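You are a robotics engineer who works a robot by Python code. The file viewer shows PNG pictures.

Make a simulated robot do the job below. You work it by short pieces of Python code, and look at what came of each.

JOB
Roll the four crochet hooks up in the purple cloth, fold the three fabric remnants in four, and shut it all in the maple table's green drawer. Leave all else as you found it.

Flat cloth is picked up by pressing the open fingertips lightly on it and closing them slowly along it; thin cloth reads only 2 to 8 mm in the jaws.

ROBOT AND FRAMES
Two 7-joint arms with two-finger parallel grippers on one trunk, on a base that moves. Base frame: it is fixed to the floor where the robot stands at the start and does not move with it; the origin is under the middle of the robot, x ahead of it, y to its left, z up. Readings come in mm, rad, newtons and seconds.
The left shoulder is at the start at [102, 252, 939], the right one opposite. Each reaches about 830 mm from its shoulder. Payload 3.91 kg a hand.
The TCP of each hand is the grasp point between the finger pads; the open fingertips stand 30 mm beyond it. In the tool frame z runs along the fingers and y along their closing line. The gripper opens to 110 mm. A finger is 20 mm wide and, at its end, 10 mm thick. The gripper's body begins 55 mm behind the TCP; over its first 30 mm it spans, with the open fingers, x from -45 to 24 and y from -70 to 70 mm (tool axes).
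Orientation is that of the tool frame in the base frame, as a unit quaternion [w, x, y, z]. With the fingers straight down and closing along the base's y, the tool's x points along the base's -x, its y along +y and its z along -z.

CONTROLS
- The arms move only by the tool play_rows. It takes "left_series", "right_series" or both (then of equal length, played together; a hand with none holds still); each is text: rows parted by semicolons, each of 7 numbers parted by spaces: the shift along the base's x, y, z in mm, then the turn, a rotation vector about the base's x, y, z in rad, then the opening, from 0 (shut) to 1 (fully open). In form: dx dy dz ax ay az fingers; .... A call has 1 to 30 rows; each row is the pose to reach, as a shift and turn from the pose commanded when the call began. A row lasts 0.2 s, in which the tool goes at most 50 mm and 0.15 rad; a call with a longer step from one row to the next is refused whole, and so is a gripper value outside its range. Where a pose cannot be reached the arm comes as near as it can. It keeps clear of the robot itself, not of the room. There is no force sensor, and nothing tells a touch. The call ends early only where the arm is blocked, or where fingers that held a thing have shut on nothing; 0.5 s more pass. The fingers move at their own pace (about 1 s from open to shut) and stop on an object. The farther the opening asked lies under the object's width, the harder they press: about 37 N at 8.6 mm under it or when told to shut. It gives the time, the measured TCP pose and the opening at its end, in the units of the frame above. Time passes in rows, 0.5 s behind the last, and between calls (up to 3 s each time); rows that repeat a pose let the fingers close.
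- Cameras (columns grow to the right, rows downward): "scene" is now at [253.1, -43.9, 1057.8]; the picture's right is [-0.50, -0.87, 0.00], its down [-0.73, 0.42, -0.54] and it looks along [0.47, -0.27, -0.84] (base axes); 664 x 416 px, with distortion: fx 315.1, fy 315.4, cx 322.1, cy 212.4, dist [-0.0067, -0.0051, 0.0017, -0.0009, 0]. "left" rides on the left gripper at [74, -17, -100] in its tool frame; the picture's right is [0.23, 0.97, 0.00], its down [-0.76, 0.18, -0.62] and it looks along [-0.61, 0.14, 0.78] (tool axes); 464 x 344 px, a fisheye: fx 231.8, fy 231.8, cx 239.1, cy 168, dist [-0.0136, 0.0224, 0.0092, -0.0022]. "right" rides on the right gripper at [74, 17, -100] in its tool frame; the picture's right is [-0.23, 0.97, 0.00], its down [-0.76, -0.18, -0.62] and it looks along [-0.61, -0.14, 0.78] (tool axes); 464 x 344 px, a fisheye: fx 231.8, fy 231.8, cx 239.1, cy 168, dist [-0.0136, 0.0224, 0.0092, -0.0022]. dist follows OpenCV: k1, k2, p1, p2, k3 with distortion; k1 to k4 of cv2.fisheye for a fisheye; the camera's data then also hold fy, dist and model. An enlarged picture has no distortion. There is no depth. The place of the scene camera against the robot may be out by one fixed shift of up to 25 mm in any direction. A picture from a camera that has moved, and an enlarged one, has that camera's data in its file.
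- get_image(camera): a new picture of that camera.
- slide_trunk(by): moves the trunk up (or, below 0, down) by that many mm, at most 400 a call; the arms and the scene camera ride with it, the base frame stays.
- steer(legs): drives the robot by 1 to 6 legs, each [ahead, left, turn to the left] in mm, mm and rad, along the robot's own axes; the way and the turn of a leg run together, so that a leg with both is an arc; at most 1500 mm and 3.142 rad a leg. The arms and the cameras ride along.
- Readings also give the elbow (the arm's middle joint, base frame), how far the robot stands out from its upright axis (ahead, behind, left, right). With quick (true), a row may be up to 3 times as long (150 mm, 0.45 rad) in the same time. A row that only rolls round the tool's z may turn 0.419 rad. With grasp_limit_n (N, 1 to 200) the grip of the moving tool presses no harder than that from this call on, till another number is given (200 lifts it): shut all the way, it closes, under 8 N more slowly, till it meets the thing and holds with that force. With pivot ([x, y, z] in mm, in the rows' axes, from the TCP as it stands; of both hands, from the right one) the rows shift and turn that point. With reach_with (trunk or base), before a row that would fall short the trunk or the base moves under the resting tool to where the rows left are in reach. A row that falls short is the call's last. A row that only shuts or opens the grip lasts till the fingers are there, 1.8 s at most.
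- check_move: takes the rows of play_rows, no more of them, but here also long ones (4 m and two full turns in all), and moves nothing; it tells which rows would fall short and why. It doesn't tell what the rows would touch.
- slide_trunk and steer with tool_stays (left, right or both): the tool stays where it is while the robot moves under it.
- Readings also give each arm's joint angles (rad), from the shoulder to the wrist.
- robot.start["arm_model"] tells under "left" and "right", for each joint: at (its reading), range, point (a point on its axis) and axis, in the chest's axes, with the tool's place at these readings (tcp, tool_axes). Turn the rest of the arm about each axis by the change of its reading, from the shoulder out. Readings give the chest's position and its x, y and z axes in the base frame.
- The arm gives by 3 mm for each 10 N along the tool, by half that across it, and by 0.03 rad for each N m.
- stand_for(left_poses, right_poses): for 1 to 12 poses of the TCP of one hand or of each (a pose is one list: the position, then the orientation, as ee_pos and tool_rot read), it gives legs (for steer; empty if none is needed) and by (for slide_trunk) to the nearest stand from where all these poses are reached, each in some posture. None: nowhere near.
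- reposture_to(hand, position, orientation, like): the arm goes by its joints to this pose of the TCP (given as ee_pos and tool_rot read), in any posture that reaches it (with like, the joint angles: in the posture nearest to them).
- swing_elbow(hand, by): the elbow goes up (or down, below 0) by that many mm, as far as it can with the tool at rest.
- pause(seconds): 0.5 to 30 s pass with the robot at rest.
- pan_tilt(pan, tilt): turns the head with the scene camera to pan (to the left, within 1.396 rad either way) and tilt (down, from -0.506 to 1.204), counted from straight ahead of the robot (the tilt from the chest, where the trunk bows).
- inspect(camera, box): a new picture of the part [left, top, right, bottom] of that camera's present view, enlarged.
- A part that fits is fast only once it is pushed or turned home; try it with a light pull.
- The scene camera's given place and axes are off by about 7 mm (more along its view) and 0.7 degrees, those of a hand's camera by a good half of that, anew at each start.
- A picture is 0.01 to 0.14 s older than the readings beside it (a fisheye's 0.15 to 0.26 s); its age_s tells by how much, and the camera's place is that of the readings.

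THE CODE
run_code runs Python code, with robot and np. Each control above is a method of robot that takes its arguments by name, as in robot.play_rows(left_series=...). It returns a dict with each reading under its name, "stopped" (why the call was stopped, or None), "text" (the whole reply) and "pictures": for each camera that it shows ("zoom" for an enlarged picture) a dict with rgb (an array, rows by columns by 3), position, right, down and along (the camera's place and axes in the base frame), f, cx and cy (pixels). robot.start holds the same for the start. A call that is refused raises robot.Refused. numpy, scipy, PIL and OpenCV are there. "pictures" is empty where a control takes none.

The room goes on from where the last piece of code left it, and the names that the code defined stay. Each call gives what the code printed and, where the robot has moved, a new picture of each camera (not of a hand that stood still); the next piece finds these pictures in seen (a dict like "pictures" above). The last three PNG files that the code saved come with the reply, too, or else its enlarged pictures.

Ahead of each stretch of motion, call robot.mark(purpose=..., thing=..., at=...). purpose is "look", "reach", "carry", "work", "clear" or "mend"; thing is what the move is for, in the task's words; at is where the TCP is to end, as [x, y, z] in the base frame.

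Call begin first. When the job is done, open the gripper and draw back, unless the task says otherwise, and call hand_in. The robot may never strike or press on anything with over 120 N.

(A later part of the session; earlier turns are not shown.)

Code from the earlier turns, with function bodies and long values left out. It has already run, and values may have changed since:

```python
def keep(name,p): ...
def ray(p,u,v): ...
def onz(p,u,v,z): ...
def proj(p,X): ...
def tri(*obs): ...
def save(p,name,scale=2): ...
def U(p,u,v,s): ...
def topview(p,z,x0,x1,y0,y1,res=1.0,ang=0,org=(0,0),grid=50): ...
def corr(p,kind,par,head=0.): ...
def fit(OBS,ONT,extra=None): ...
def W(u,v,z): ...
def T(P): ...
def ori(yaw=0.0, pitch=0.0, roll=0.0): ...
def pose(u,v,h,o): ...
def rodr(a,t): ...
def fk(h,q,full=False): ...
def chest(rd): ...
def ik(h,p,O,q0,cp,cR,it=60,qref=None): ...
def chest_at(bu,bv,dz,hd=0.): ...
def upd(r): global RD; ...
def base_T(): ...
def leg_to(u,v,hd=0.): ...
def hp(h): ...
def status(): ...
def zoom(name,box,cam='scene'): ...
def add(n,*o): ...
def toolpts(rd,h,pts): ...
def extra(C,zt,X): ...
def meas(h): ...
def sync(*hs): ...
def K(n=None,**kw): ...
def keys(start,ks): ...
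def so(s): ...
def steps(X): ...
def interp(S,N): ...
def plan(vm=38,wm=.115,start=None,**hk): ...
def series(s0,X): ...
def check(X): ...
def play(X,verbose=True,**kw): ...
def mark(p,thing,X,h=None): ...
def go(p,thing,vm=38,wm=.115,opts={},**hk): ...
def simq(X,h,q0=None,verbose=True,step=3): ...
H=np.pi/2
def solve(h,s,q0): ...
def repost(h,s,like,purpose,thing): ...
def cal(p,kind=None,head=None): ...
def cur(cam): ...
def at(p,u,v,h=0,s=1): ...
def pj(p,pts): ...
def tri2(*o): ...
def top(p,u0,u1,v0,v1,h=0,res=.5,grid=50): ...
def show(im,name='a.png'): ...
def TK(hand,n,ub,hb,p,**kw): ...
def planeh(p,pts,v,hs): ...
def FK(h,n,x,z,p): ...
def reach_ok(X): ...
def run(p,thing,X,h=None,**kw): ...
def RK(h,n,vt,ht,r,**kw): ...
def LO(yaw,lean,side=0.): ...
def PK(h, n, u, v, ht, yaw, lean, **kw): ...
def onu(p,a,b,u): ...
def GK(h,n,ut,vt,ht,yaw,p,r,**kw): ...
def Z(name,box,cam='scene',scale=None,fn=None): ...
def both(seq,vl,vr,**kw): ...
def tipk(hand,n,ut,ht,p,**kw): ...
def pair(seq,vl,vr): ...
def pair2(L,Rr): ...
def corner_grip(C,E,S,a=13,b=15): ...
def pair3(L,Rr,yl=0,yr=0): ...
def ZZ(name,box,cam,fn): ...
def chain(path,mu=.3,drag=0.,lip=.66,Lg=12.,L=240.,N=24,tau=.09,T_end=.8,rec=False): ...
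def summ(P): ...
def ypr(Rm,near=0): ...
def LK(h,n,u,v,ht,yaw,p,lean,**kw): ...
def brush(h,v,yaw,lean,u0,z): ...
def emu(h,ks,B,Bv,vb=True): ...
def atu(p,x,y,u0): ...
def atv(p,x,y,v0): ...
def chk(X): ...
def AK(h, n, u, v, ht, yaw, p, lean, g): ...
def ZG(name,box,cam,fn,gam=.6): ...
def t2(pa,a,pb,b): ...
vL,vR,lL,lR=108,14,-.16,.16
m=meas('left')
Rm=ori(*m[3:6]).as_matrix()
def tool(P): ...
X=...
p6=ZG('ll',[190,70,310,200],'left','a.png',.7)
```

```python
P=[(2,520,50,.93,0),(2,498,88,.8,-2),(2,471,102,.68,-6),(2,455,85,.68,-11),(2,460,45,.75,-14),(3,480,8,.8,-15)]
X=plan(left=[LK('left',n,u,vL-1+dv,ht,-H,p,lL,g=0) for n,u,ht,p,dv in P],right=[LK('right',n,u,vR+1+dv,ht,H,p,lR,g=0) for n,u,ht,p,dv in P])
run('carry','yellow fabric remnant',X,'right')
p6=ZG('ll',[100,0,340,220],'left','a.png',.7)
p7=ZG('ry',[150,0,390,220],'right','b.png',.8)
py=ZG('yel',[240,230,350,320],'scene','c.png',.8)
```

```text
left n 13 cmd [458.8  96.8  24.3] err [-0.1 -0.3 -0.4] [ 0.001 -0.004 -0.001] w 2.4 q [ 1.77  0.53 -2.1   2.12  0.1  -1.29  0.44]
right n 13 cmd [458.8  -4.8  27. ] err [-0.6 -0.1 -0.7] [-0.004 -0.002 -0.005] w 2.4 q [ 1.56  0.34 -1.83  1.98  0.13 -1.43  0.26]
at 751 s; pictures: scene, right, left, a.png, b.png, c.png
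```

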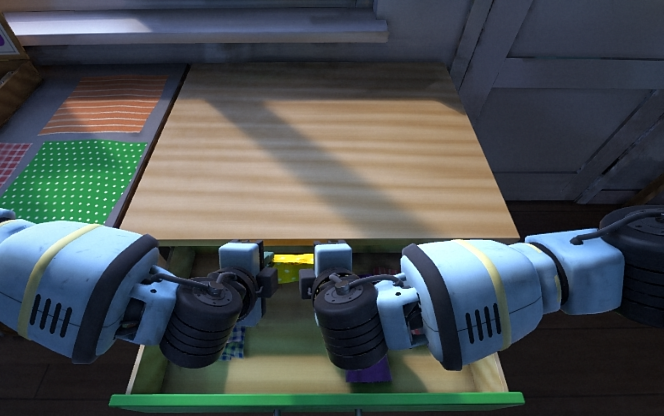

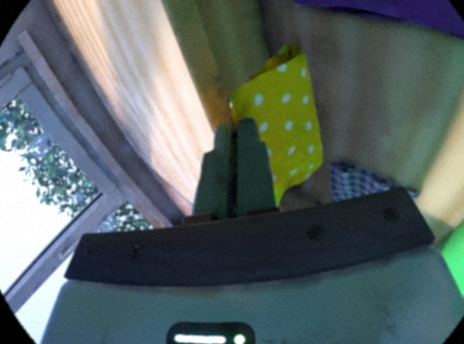

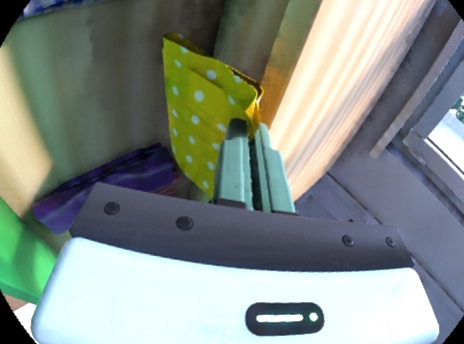

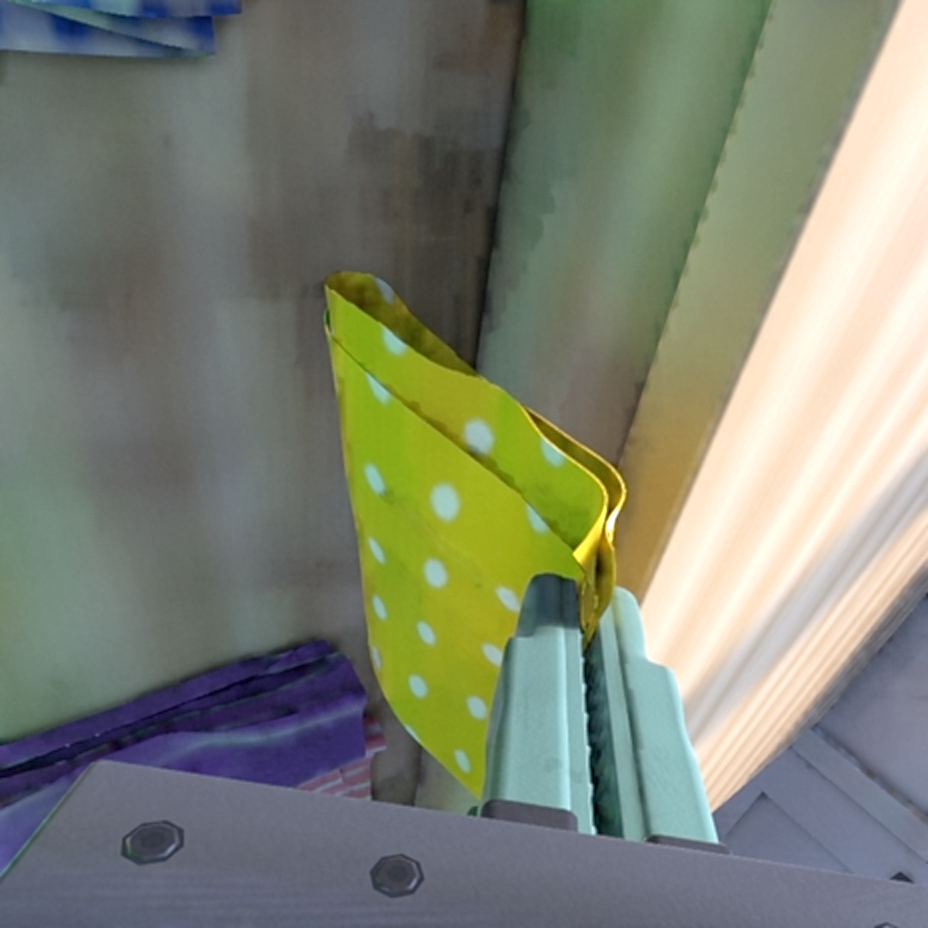

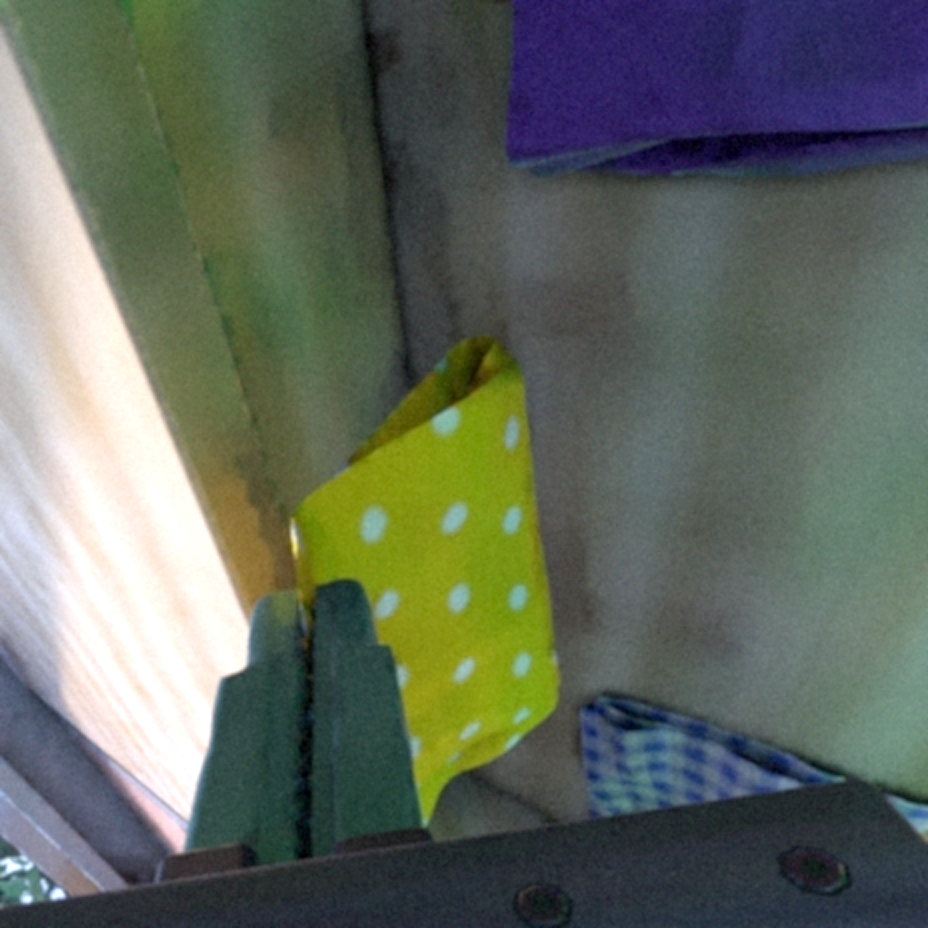

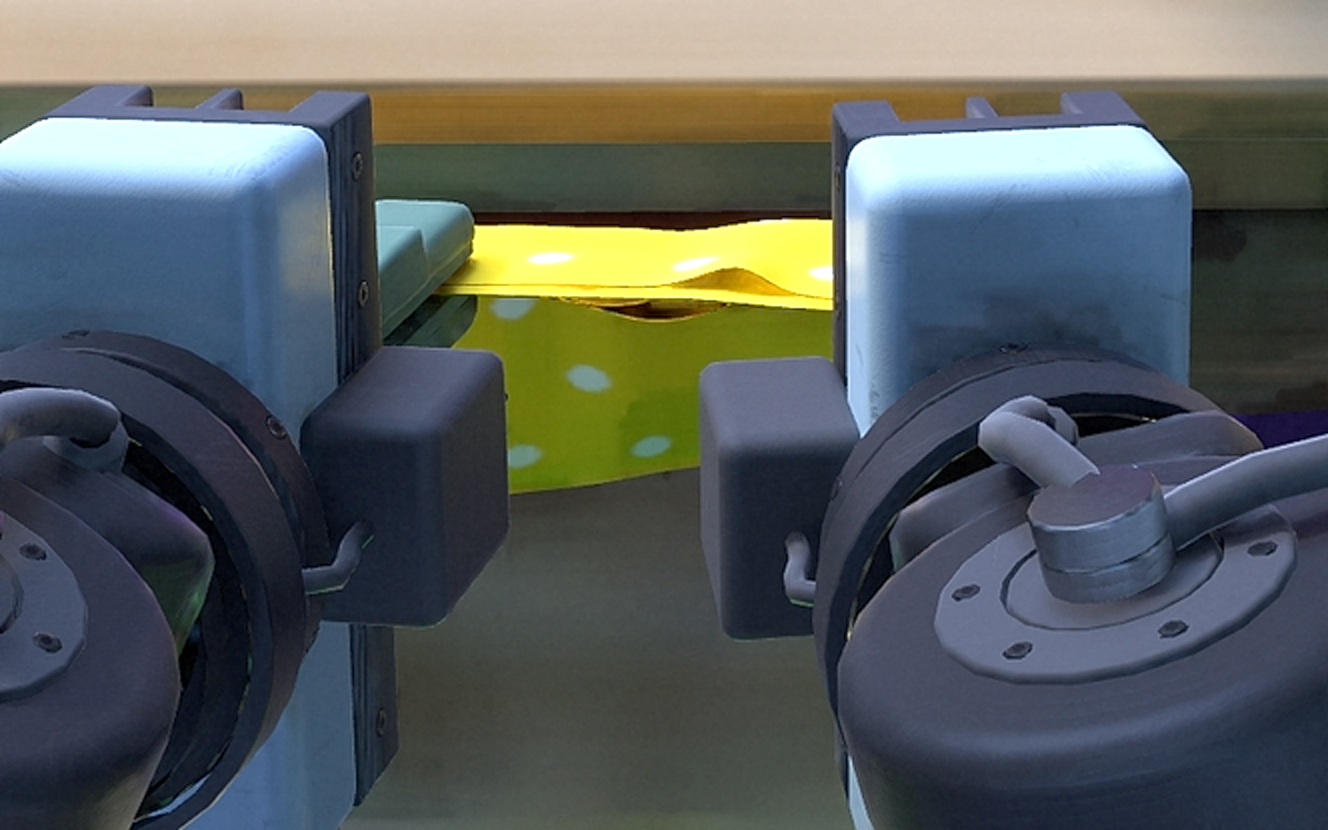

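```python
print(t2(p6,(327,288),p7,(555,660)), t2(p6,(327,320),p7,(557,700)))
print(atv(p6,327/2,288/2,121),atv(p6,372/2,273/2,121),atv(p6,327/2,320/2,112))
print(atv(p7,520/2,365/2,-18),atv(p7,480/2,338/2,-18))
print(t2(py,(515,492),p6,(362,560)))
print('roll edge',at(p7,510/2,163/2,-128),at(p7,800/2,175/2,-138),'ging',at(p6,213/2,55/2,-137))
```

```text
(array([ 489.2,  117.8, -115.4]), array([1.5, 1.5])) (array([477.1, 117.9, -95.3]), array([1.7, 1.7]))
[ 485.6  121.  -105.8] [ 505.4  121.  -115.5] [ 487.1  112.  -108.9]
[482.8 -18.  -81.5] [504.2 -18.  -95.7]
(array([460.3,  76.9, -53.2]), array([2.3, 2.3]))
roll edge [ 514.3  -49.6 -128. ] [ 445.2  -38.5 -138. ] ging [ 476.3  158.1 -137. ]
at 751 s; pictures: none, as the robot has not moved
```

```python
P=[(2,494,3,.8),(3,494,3,.8),(1,461,-26,.7),(1,431,-58,.57),(1,409,-88,.45),(1,395,-111,.33),(1,387,-124,.24)]
X=plan(left=[LK('left',n,u,92,ht,-H,p,lL,g=0) for n,u,ht,p in P],right=[LK('right',n,u,0,ht,H,p,lR,g=0) for n,u,ht,p in P])
print(X['left'][:,:3].round(0).tolist())
run('carry','yellow fabric remnant',X,'right')
p6=ZG('ll',[150,20,390,240],'left','a.png',.7)
p7=ZG('ry',[90,20,330,240],'right','b.png',.8)
py=ZG('yel',[240,250,350,370],'scene','c.png',.8)
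```

```text
[[459.0, 97.0, 24.0], [468.0, 97.0, 21.0], [473.0, 97.0, 19.0], [473.0, 97.0, 19.0], [473.0, 97.0, 19.0], [473.0, 97.0, 19.0], [442.0, 97.0, -8.0], [415.0, 97.0, -37.0], [396.0, 97.0, -66.0], [385.0, 97.0, -87.0], [380.0, 97.0, -100.0]]
left n 10 cmd [380.   96.8 -99.5] err [ 0.2 -1.1  0.6] [ 0.001  0.004 -0.001] w 2.4 q [ 1.66  0.46 -2.15  1.89  0.56 -0.94  0.33]
right n 10 cmd [380.   -4.8 -96.8] err [-1.5 -0.  -0.3] [-0.004 -0.    -0.005] w 2.4 q [ 1.41  0.32 -1.83  1.76  0.57 -1.17  0.14]
at 754 s; pictures: scene, right, left, a.png, b.png, c.png
```

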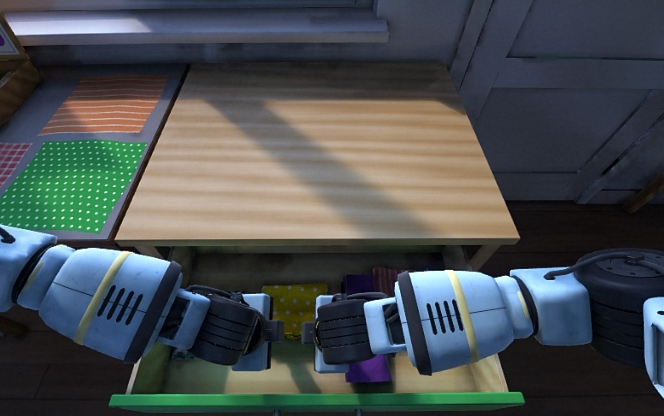

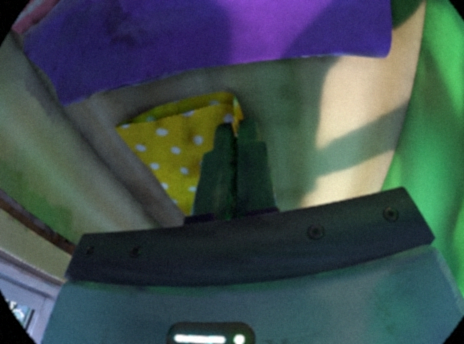

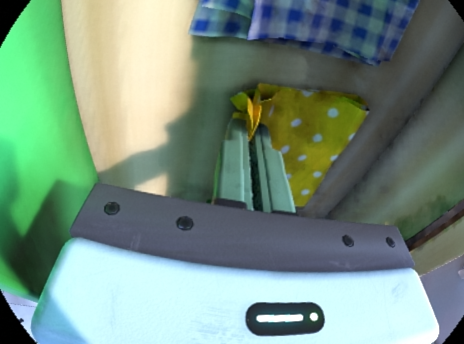

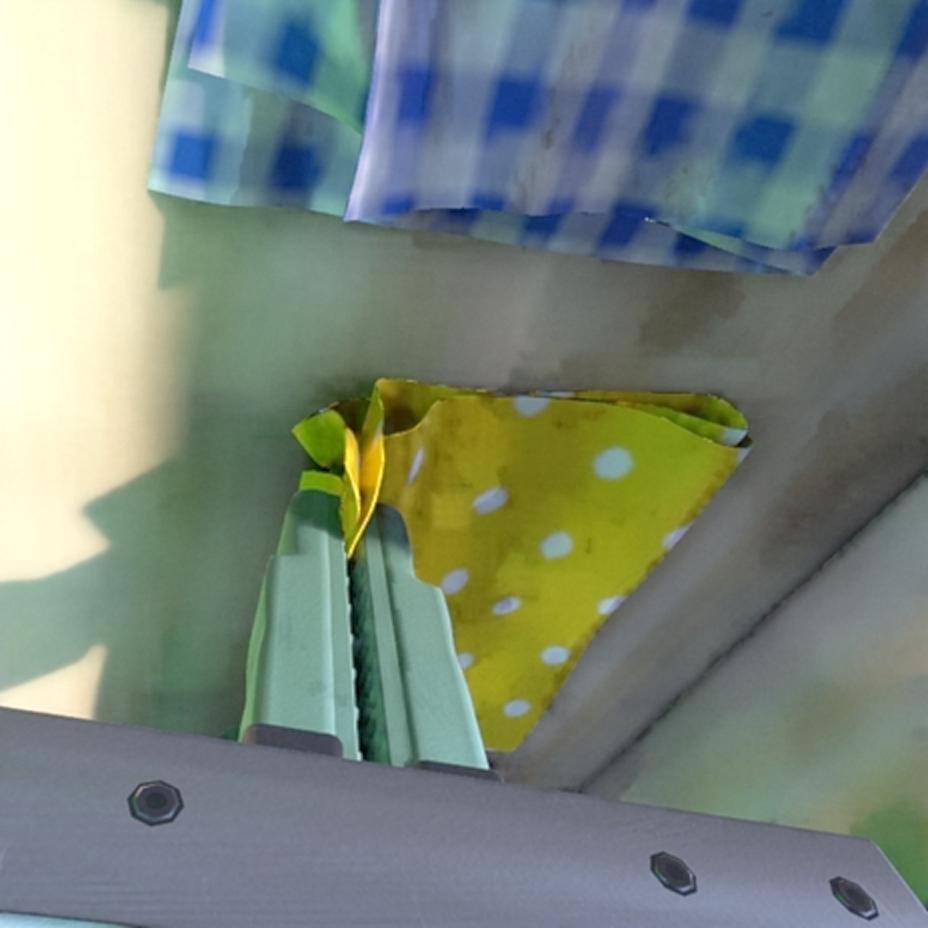

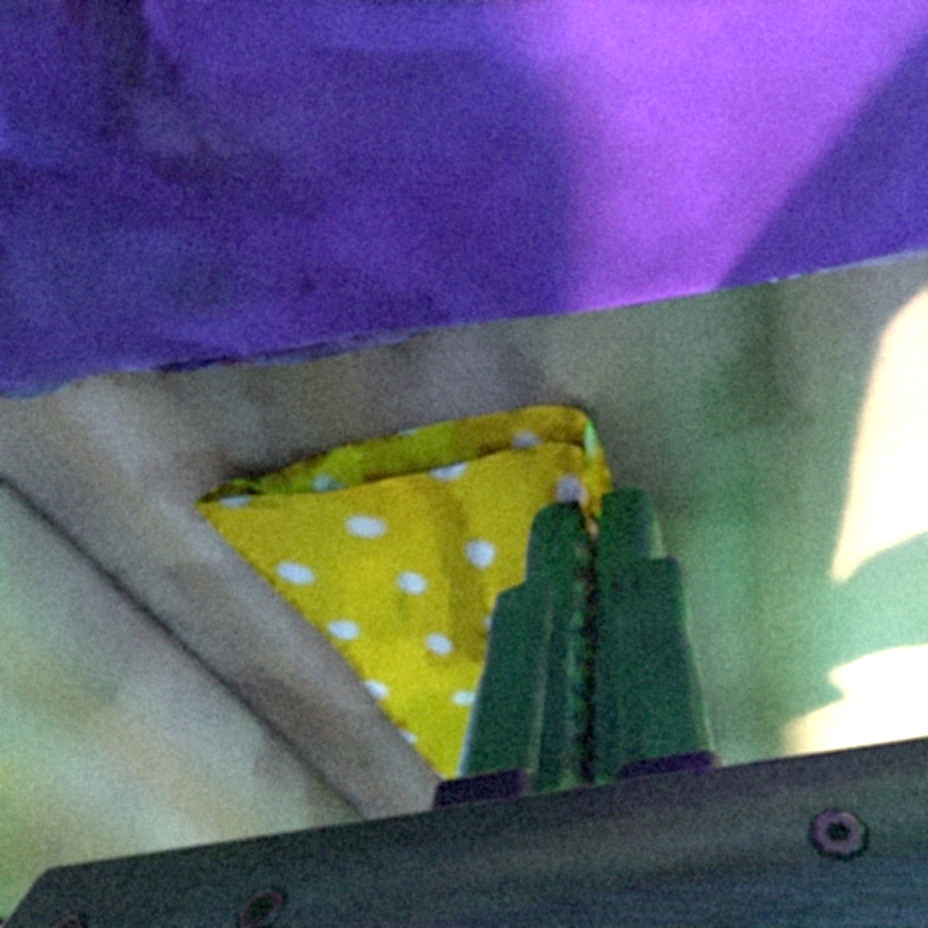

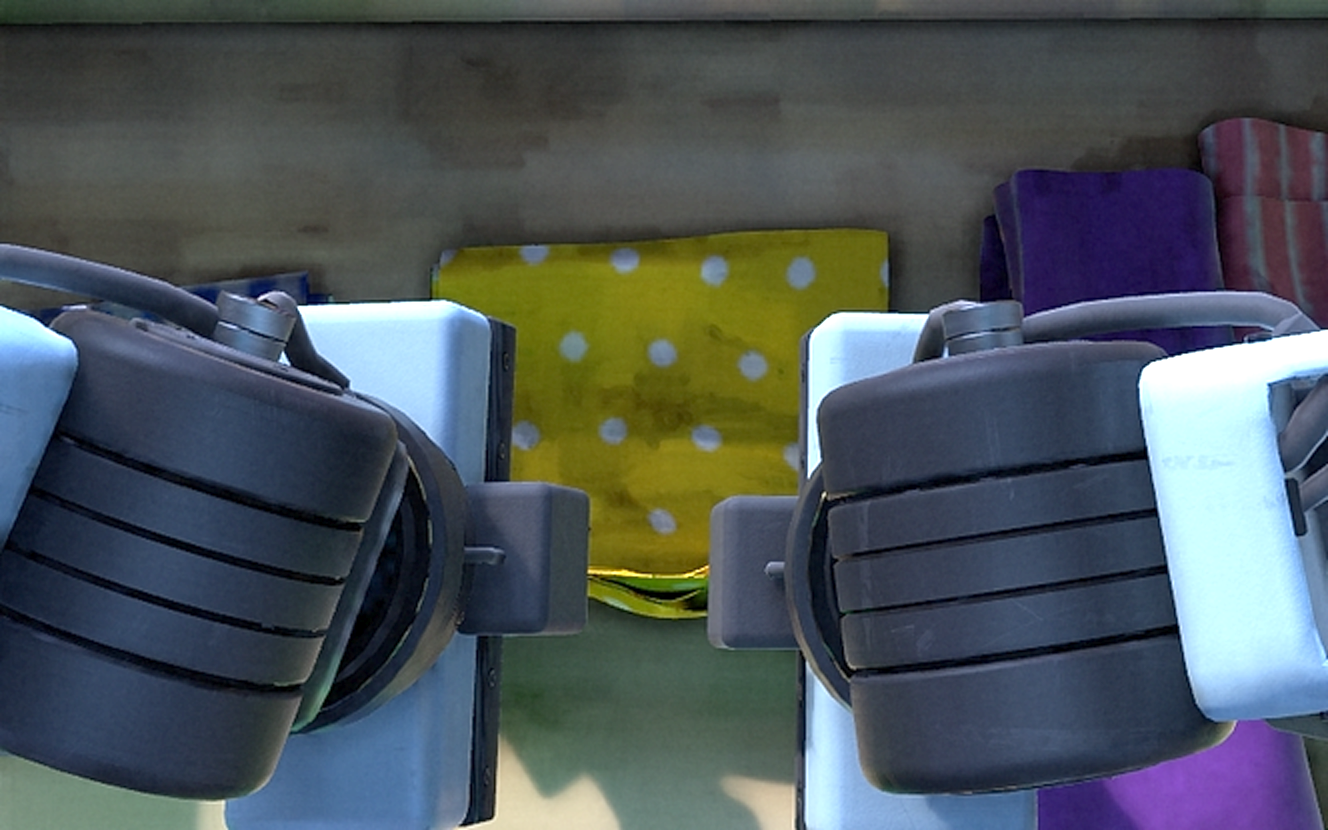

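```python
P=[(2,385,-124,.2,24),(2,368,-127,.08,26),(1,371,-100,.08,28)]
X=plan(left=[LK('left',n,u,92,ht,-H,p,lL,g=g) for n,u,ht,p,g in P]+[LK('left',3,392,125,-15,-H,.15,lL,g=40),LK('left',4,415,240,30,-H,.2,-.2,g=60)],
       right=[LK('right',n,u,0,ht,H,p,lR,g=g) for n,u,ht,p,g in P]+[LK('right',3,378,-30,-15,H,.1,lR,g=28),LK('right',4,365,-120,15,H,.1,.25,g=28)])
run('clear','yellow fabric remnant',X,'right')
py=ZG('yel',[235,265,355,365],'scene','a.png',.8)
p6=ZG('ll',[60,20,300,240],'left','b.png',.7)
p7=ZG('ry',[120,0,400,240],'right','c.png',.8)
```

```text
left n 12 cmd [409.2 246.   54.5] err [-0.1  0.  -0.4] [ 0.004  0.    -0.001] w 60.0 q [ 2.08  1.06 -2.14  2.23  1.04 -0.88 -0.25]
right n 12 cmd [ 362.1 -127.4   42.3] err [-2.   0.3 -0.7] [ 0.    -0.004  0.002] w 28.4 q [ 1.62  0.83 -1.7   2.28  0.95 -1.17 -0.05]
at 756 s; pictures: scene, right, left, a.png, b.png, c.png
```

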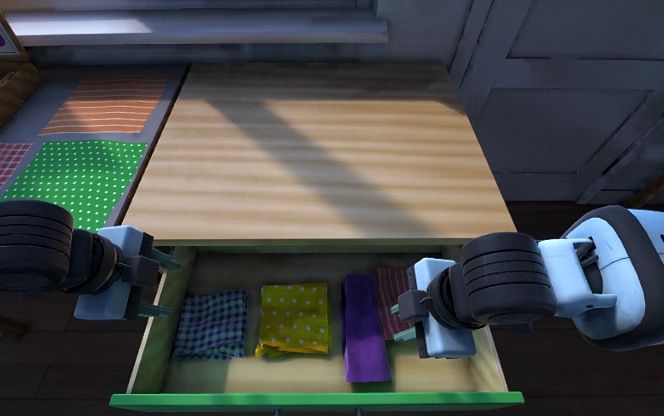

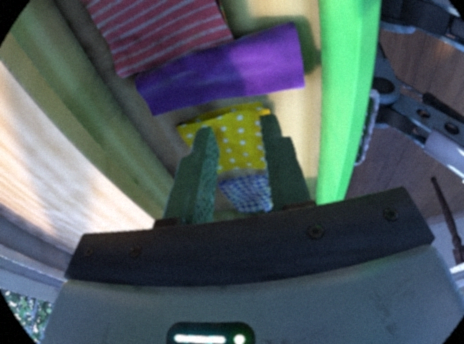

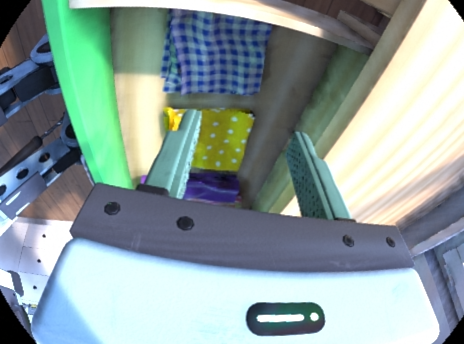

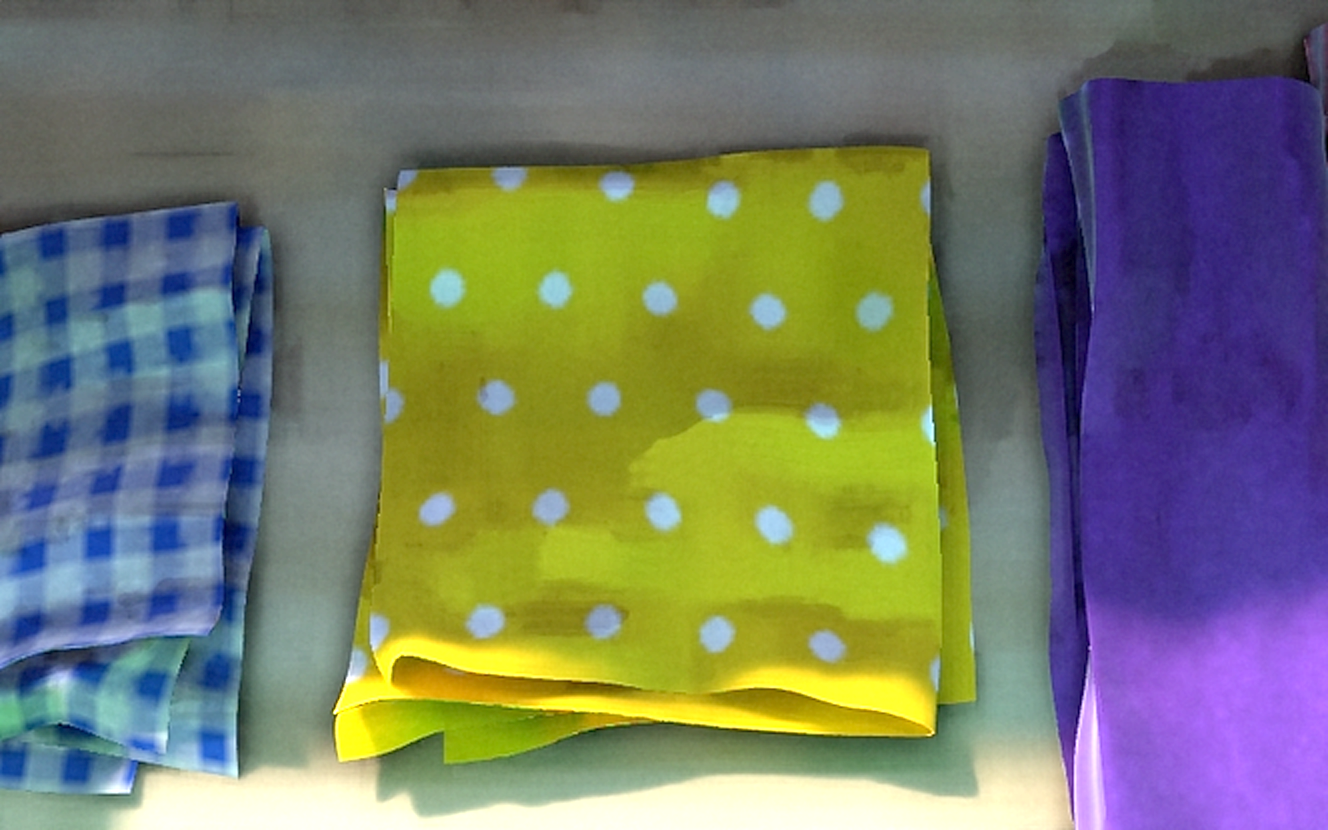

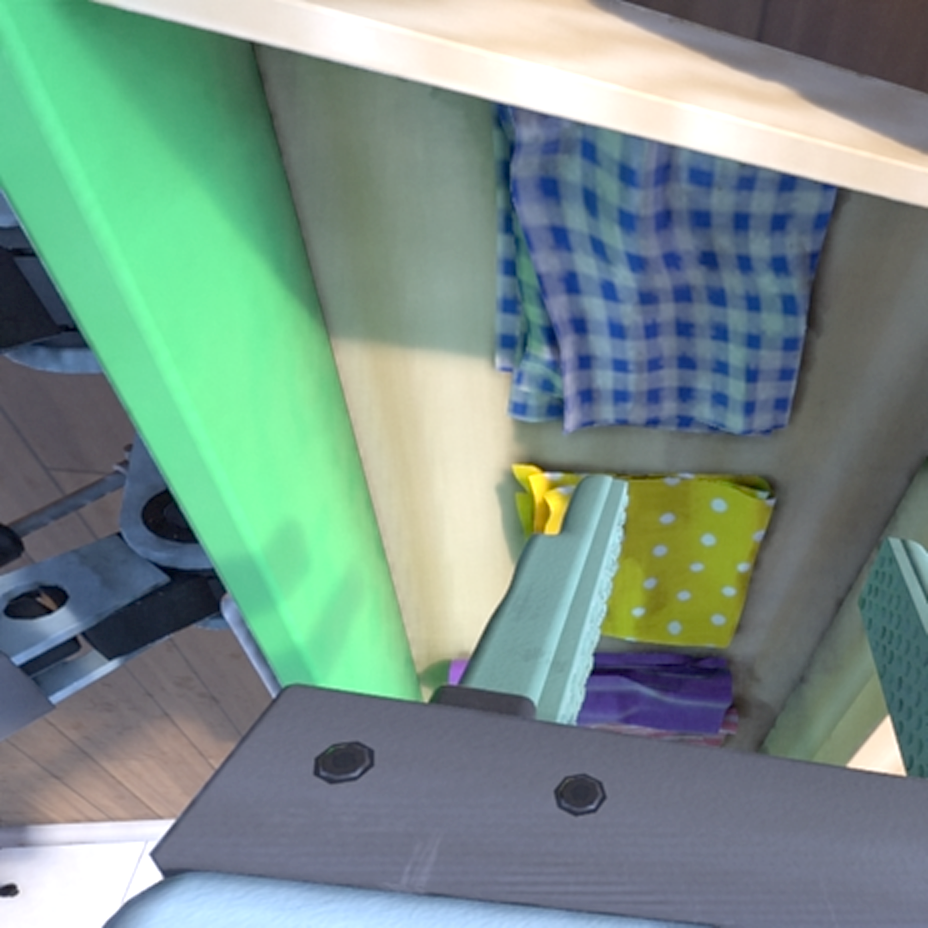

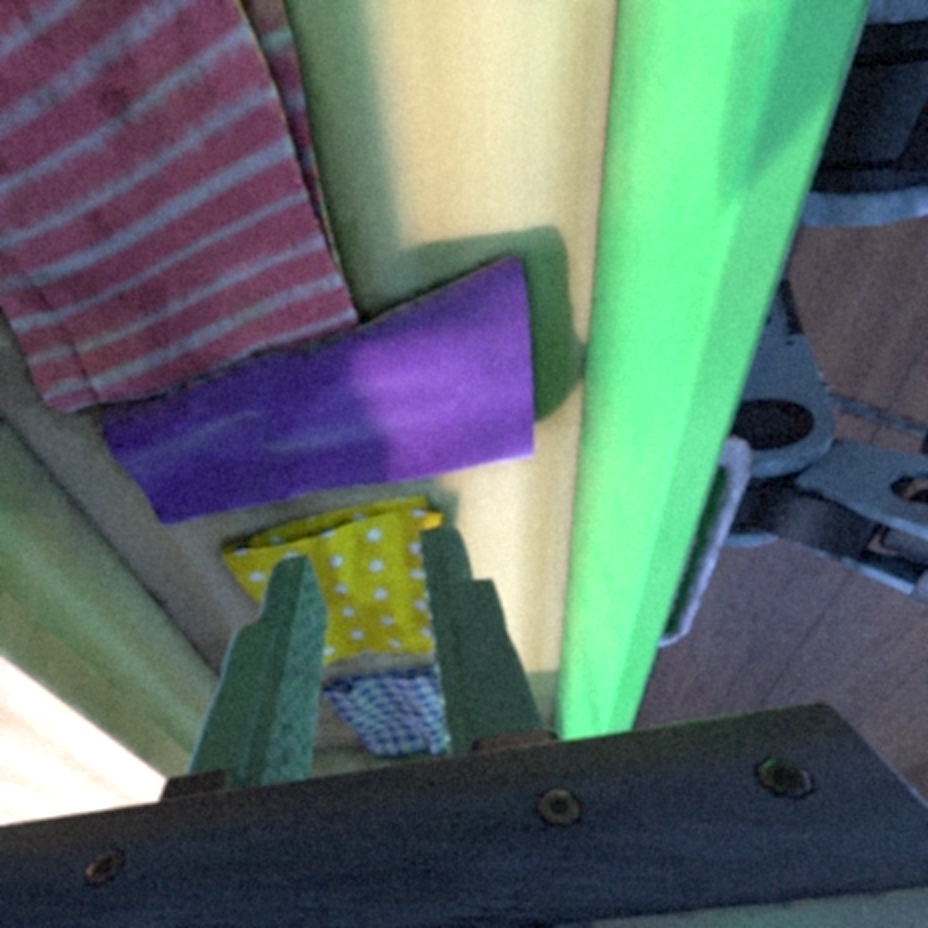

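```python
for nm,(x,y,h) in dict(fl=(400,172,-132),fr=(928,150,-132),top=(395,660,-118),s2=(336,713,-126),s3=(338,760,-132),low=(445,763,-137),r1=(935,735,-128),r2=(975,700,-135)).items(): print(nm,at(py,x/2,y/2,h))
print(robot.start['arm_model']['right']['range'])
for yaw,p,l,v in [(H,.1,.25,-110),(H,.1,.45,-100),(H,.3,.45,-100),(H,.0,.5,-90),(H,-.15,.4,-90),(H,.1,.4,0),(H,-.1,.4,0)]:
    ks=[LK('right',None,300,v,0,yaw,p,l,g=10),LK('right',None,240,v,-5,yaw,p,l,g=0),LK('right',None,238,v,-60,yaw,p,l),LK('right',None,330,v,-62,yaw,.3,l),LK('right',None,520,v,-62,yaw,.7,.2)]
    print((yaw,p,l,v),end=' ');chk(plan(right=ks))
```

```text
fl [ 486.1  120.2 -132. ]
fr [ 491.6  -14.1 -132. ]
top [ 365.4  106.4 -118. ]
s2 [ 356.1  119.8 -126. ]
s3 [ 347.5  119.4 -132. ]
low [ 347.8   96.2 -137. ]
r1 [ 351.5  -14.  -128. ]
r2 [ 360.3  -23.3 -135. ]
[[-1.15192, 2.96706], [-0.40143, 2.56563], [-2.56563, 2.56563], [0.03491, 2.51327], [-2.86234, 2.86234], [-2.00713, 2.00713], [-3.00197, 3.00197]]
(1.5707963267948966, 0.1, 0.25, -110) 14 right hand would fall short: row 4 (row 4: joint 4 at its end (1 is at the shoulder); short by 12.0 mm and 0.0 rad; another posture of the arm reaches the last pose; with reach_with the robot looks for a place from which the rows are in reach)
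(1.5707963267948966, 0.1, 0.45, -100) 14 right hand would fall short: row 4 (row 4: joint 4 at its end (1 is at the shoulder); short by 5.0 mm and 0.0 rad; another posture of the arm reaches the last pose; with reach_with the robot looks for a place from which the rows are in reach)
(1.5707963267948966, 0.3, 0.45, -100) 15 right hand would fall short: row 4, 5 (row 4: joint 4 at its end (1 is at the shoulder); short by 13.0 mm and 0.0 rad; another posture of the arm reaches the last pose; with reach_with the robot looks for a place from which the rows are in reach)
(1.5707963267948966, 0.0, 0.5, -90) 15 ok
(1.5707963267948966, -0.15, 0.4, -90) 17 ok
(1.5707963267948966, 0.1, 0.4, 0) 16 ok
(1.5707963267948966, -0.1, 0.4, 0) 17 ok
at 756 s; pictures: scene
```

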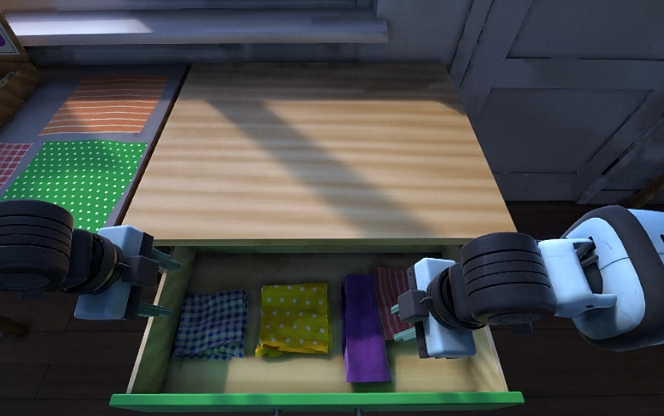

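```python
p6=ZG('ll',[150,95,215,150],'left','a.png',.8)
py2=ZG('yel',[248,332,296,364],'scene','b.png',.9)
p1=ZG('roll',[335,355,400,392],'scene','c.png',.7)
```

```text
at 756 s; pictures: a.png, b.png, c.png
```

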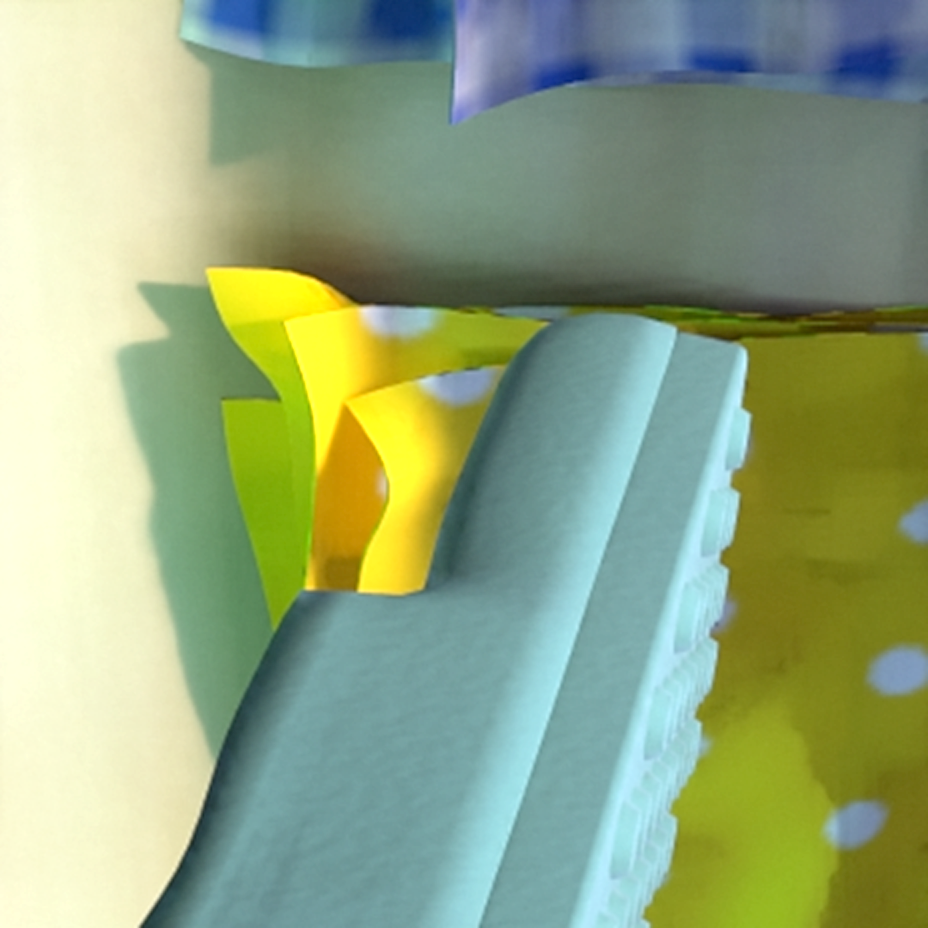

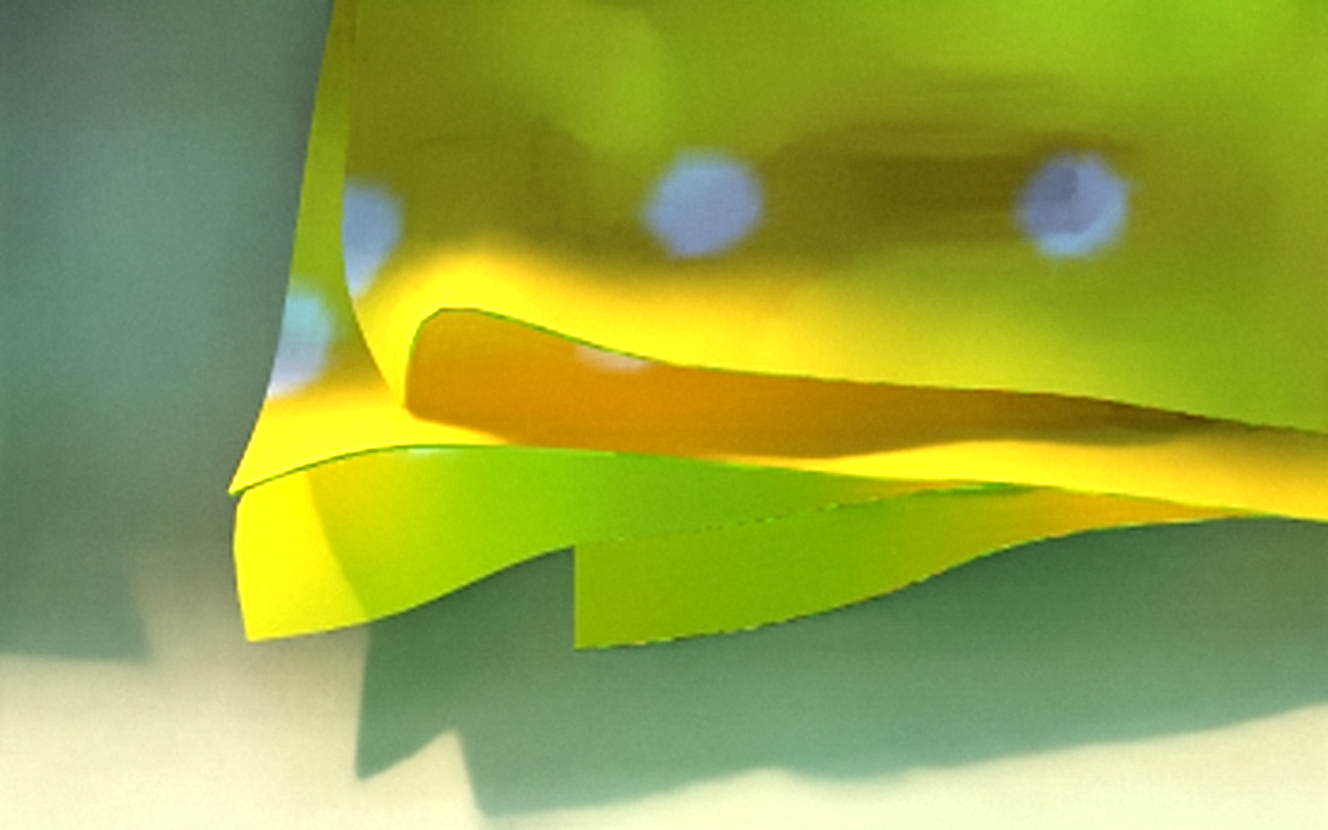

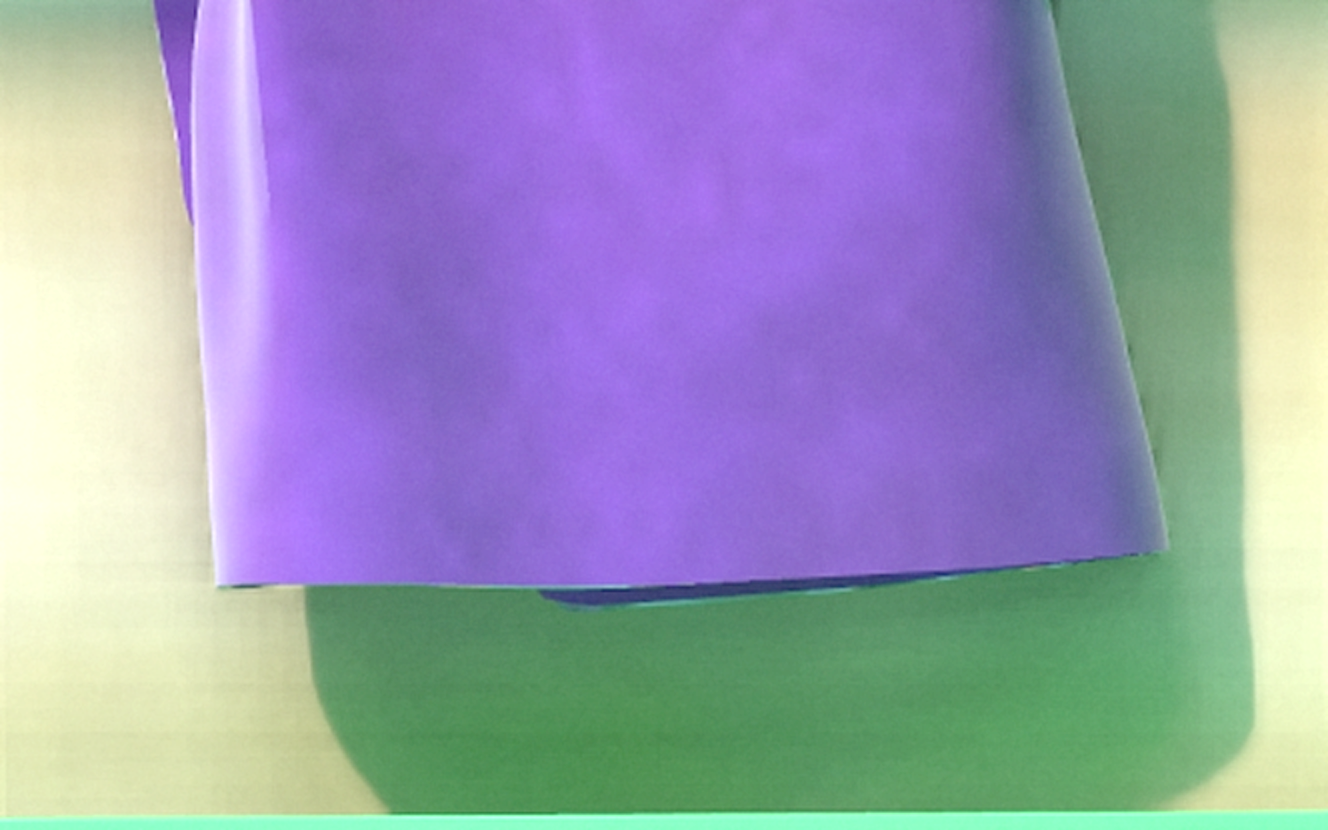

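```python
for nm,a,b in [('low',(577,648),(222,400)),('s3',(248,638),(207,268)),('s2',(232,492),(285,321)),('top',(408,408),(346,403)),('crest',(450,308),(387,485))]:
    print(nm,t2(py2,a,p6,b))
```

```text
low (array([ 350.3,  100.1, -158.3]), array([1.8, 1.8]))
s3 (array([ 349.8,  123.5, -152.1]), array([1.7, 1.7]))
s2 (array([ 358.3,  124. , -143.4]), array([1.5, 1.5]))
top (array([ 364.5,  112. , -145.2]), array([1.4, 1.4]))
crest (array([ 369.4,  108. , -136.2]), array([1.5, 1.5]))
at 756 s; pictures: none, as the robot has not moved
```

```python
print('face',at(p7,868/2,5/2,-30),at(p7,735/2,435/2,-30),at(p7,632/2,735/2,-30))
X=plan(right=[LK('right',3,300,-50,8,H,.08,.36,g=10),LK('right',2,246,-8,-8,H,.08,.4,g=0),LK('right',2,238,0,-58,H,.1,.4,g=0)])
print(X['right'].round(1))
run('reach','green drawer',X,'right')
p7=ZG('ry',[120,20,360,240],'right','a.png',.8)
```

```text
face [ 260.7 -192.3  -30. ] [ 258.5 -111.5  -30. ] [258.7  75.5 -30. ]
[[ 362.1 -127.4   42.3    1.6    0.1    0.3   28. ]
 [ 342.7 -104.4   41.2    1.6    0.1    0.3   21.6]
 [ 321.1  -82.2   38.3    1.6    0.1    0.3   15.6]
 [ 297.8  -60.6   34.4    1.6    0.1    0.4   10. ]
 [ 266.6  -36.5   28.2    1.6    0.1    0.4    3.6]
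 [ 243.8  -19.7   17.9    1.6    0.1    0.4    0. ]
 [ 237.7  -14.    -1.8    1.6    0.1    0.4    0. ]
 [ 235.2  -11.7  -32.1    1.6    0.1    0.4    0. ]]
right n 7 cmd [235.2 -11.7 -32.1] err [-1.9 -0.2 -0.7] [ 0.003 -0.004 -0.005] w 0.0 q [ 1.29  0.5  -1.85  2.25  0.42 -1.2   0.31]
at 758 s; pictures: scene, right, a.png
```

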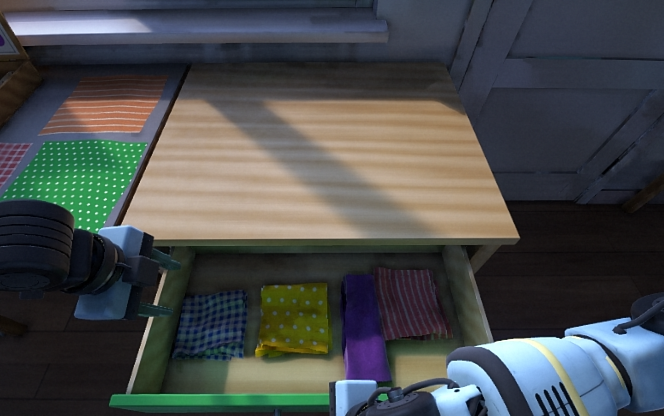

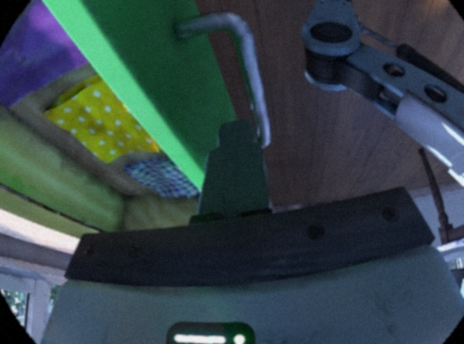

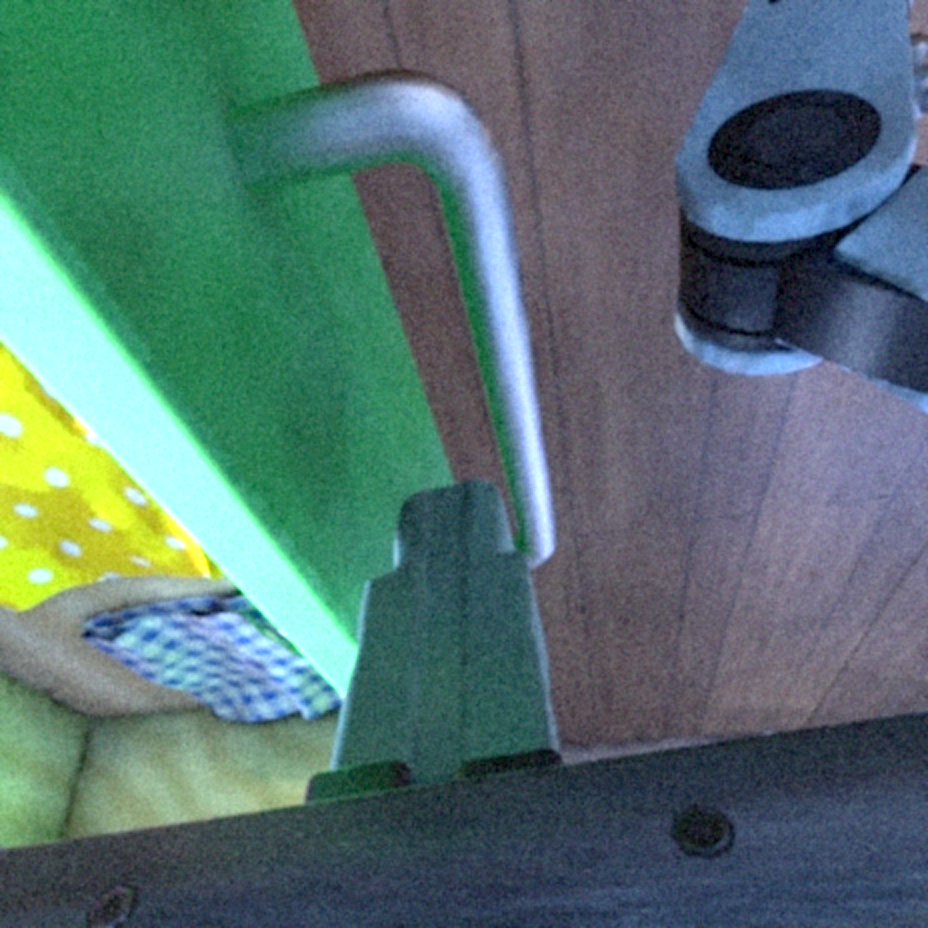

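```python
pa=ZG('all',[160,255,470,395],'scene','b.png',.7)
X=plan(right=[LK('right',2,254,0,-59,H,.14,.39,g=0),LK('right',3,300,0,-61,H,.27,.34),LK('right',6,440,0,-62,H,.52,.2),LK('right',5,505,0,-62,H,.6,.15)])
run('work','green drawer',X,'right')
p7=ZG('ry',[120,20,360,240],'right','a.png',.8)
p6=ZG('ll',[60,0,360,260],'left','c.png',.8)
```

```text
right n 16 cmd [488.3  -4.5 -39.1] err [-3.  -0.8 -2.4] [ 0.002 -0.016  0.003] w 0.0 q [ 1.5   0.32 -1.78  1.71  0.34 -1.18  0.13]
at 762 s; pictures: scene, right, b.png, a.png, c.png
```

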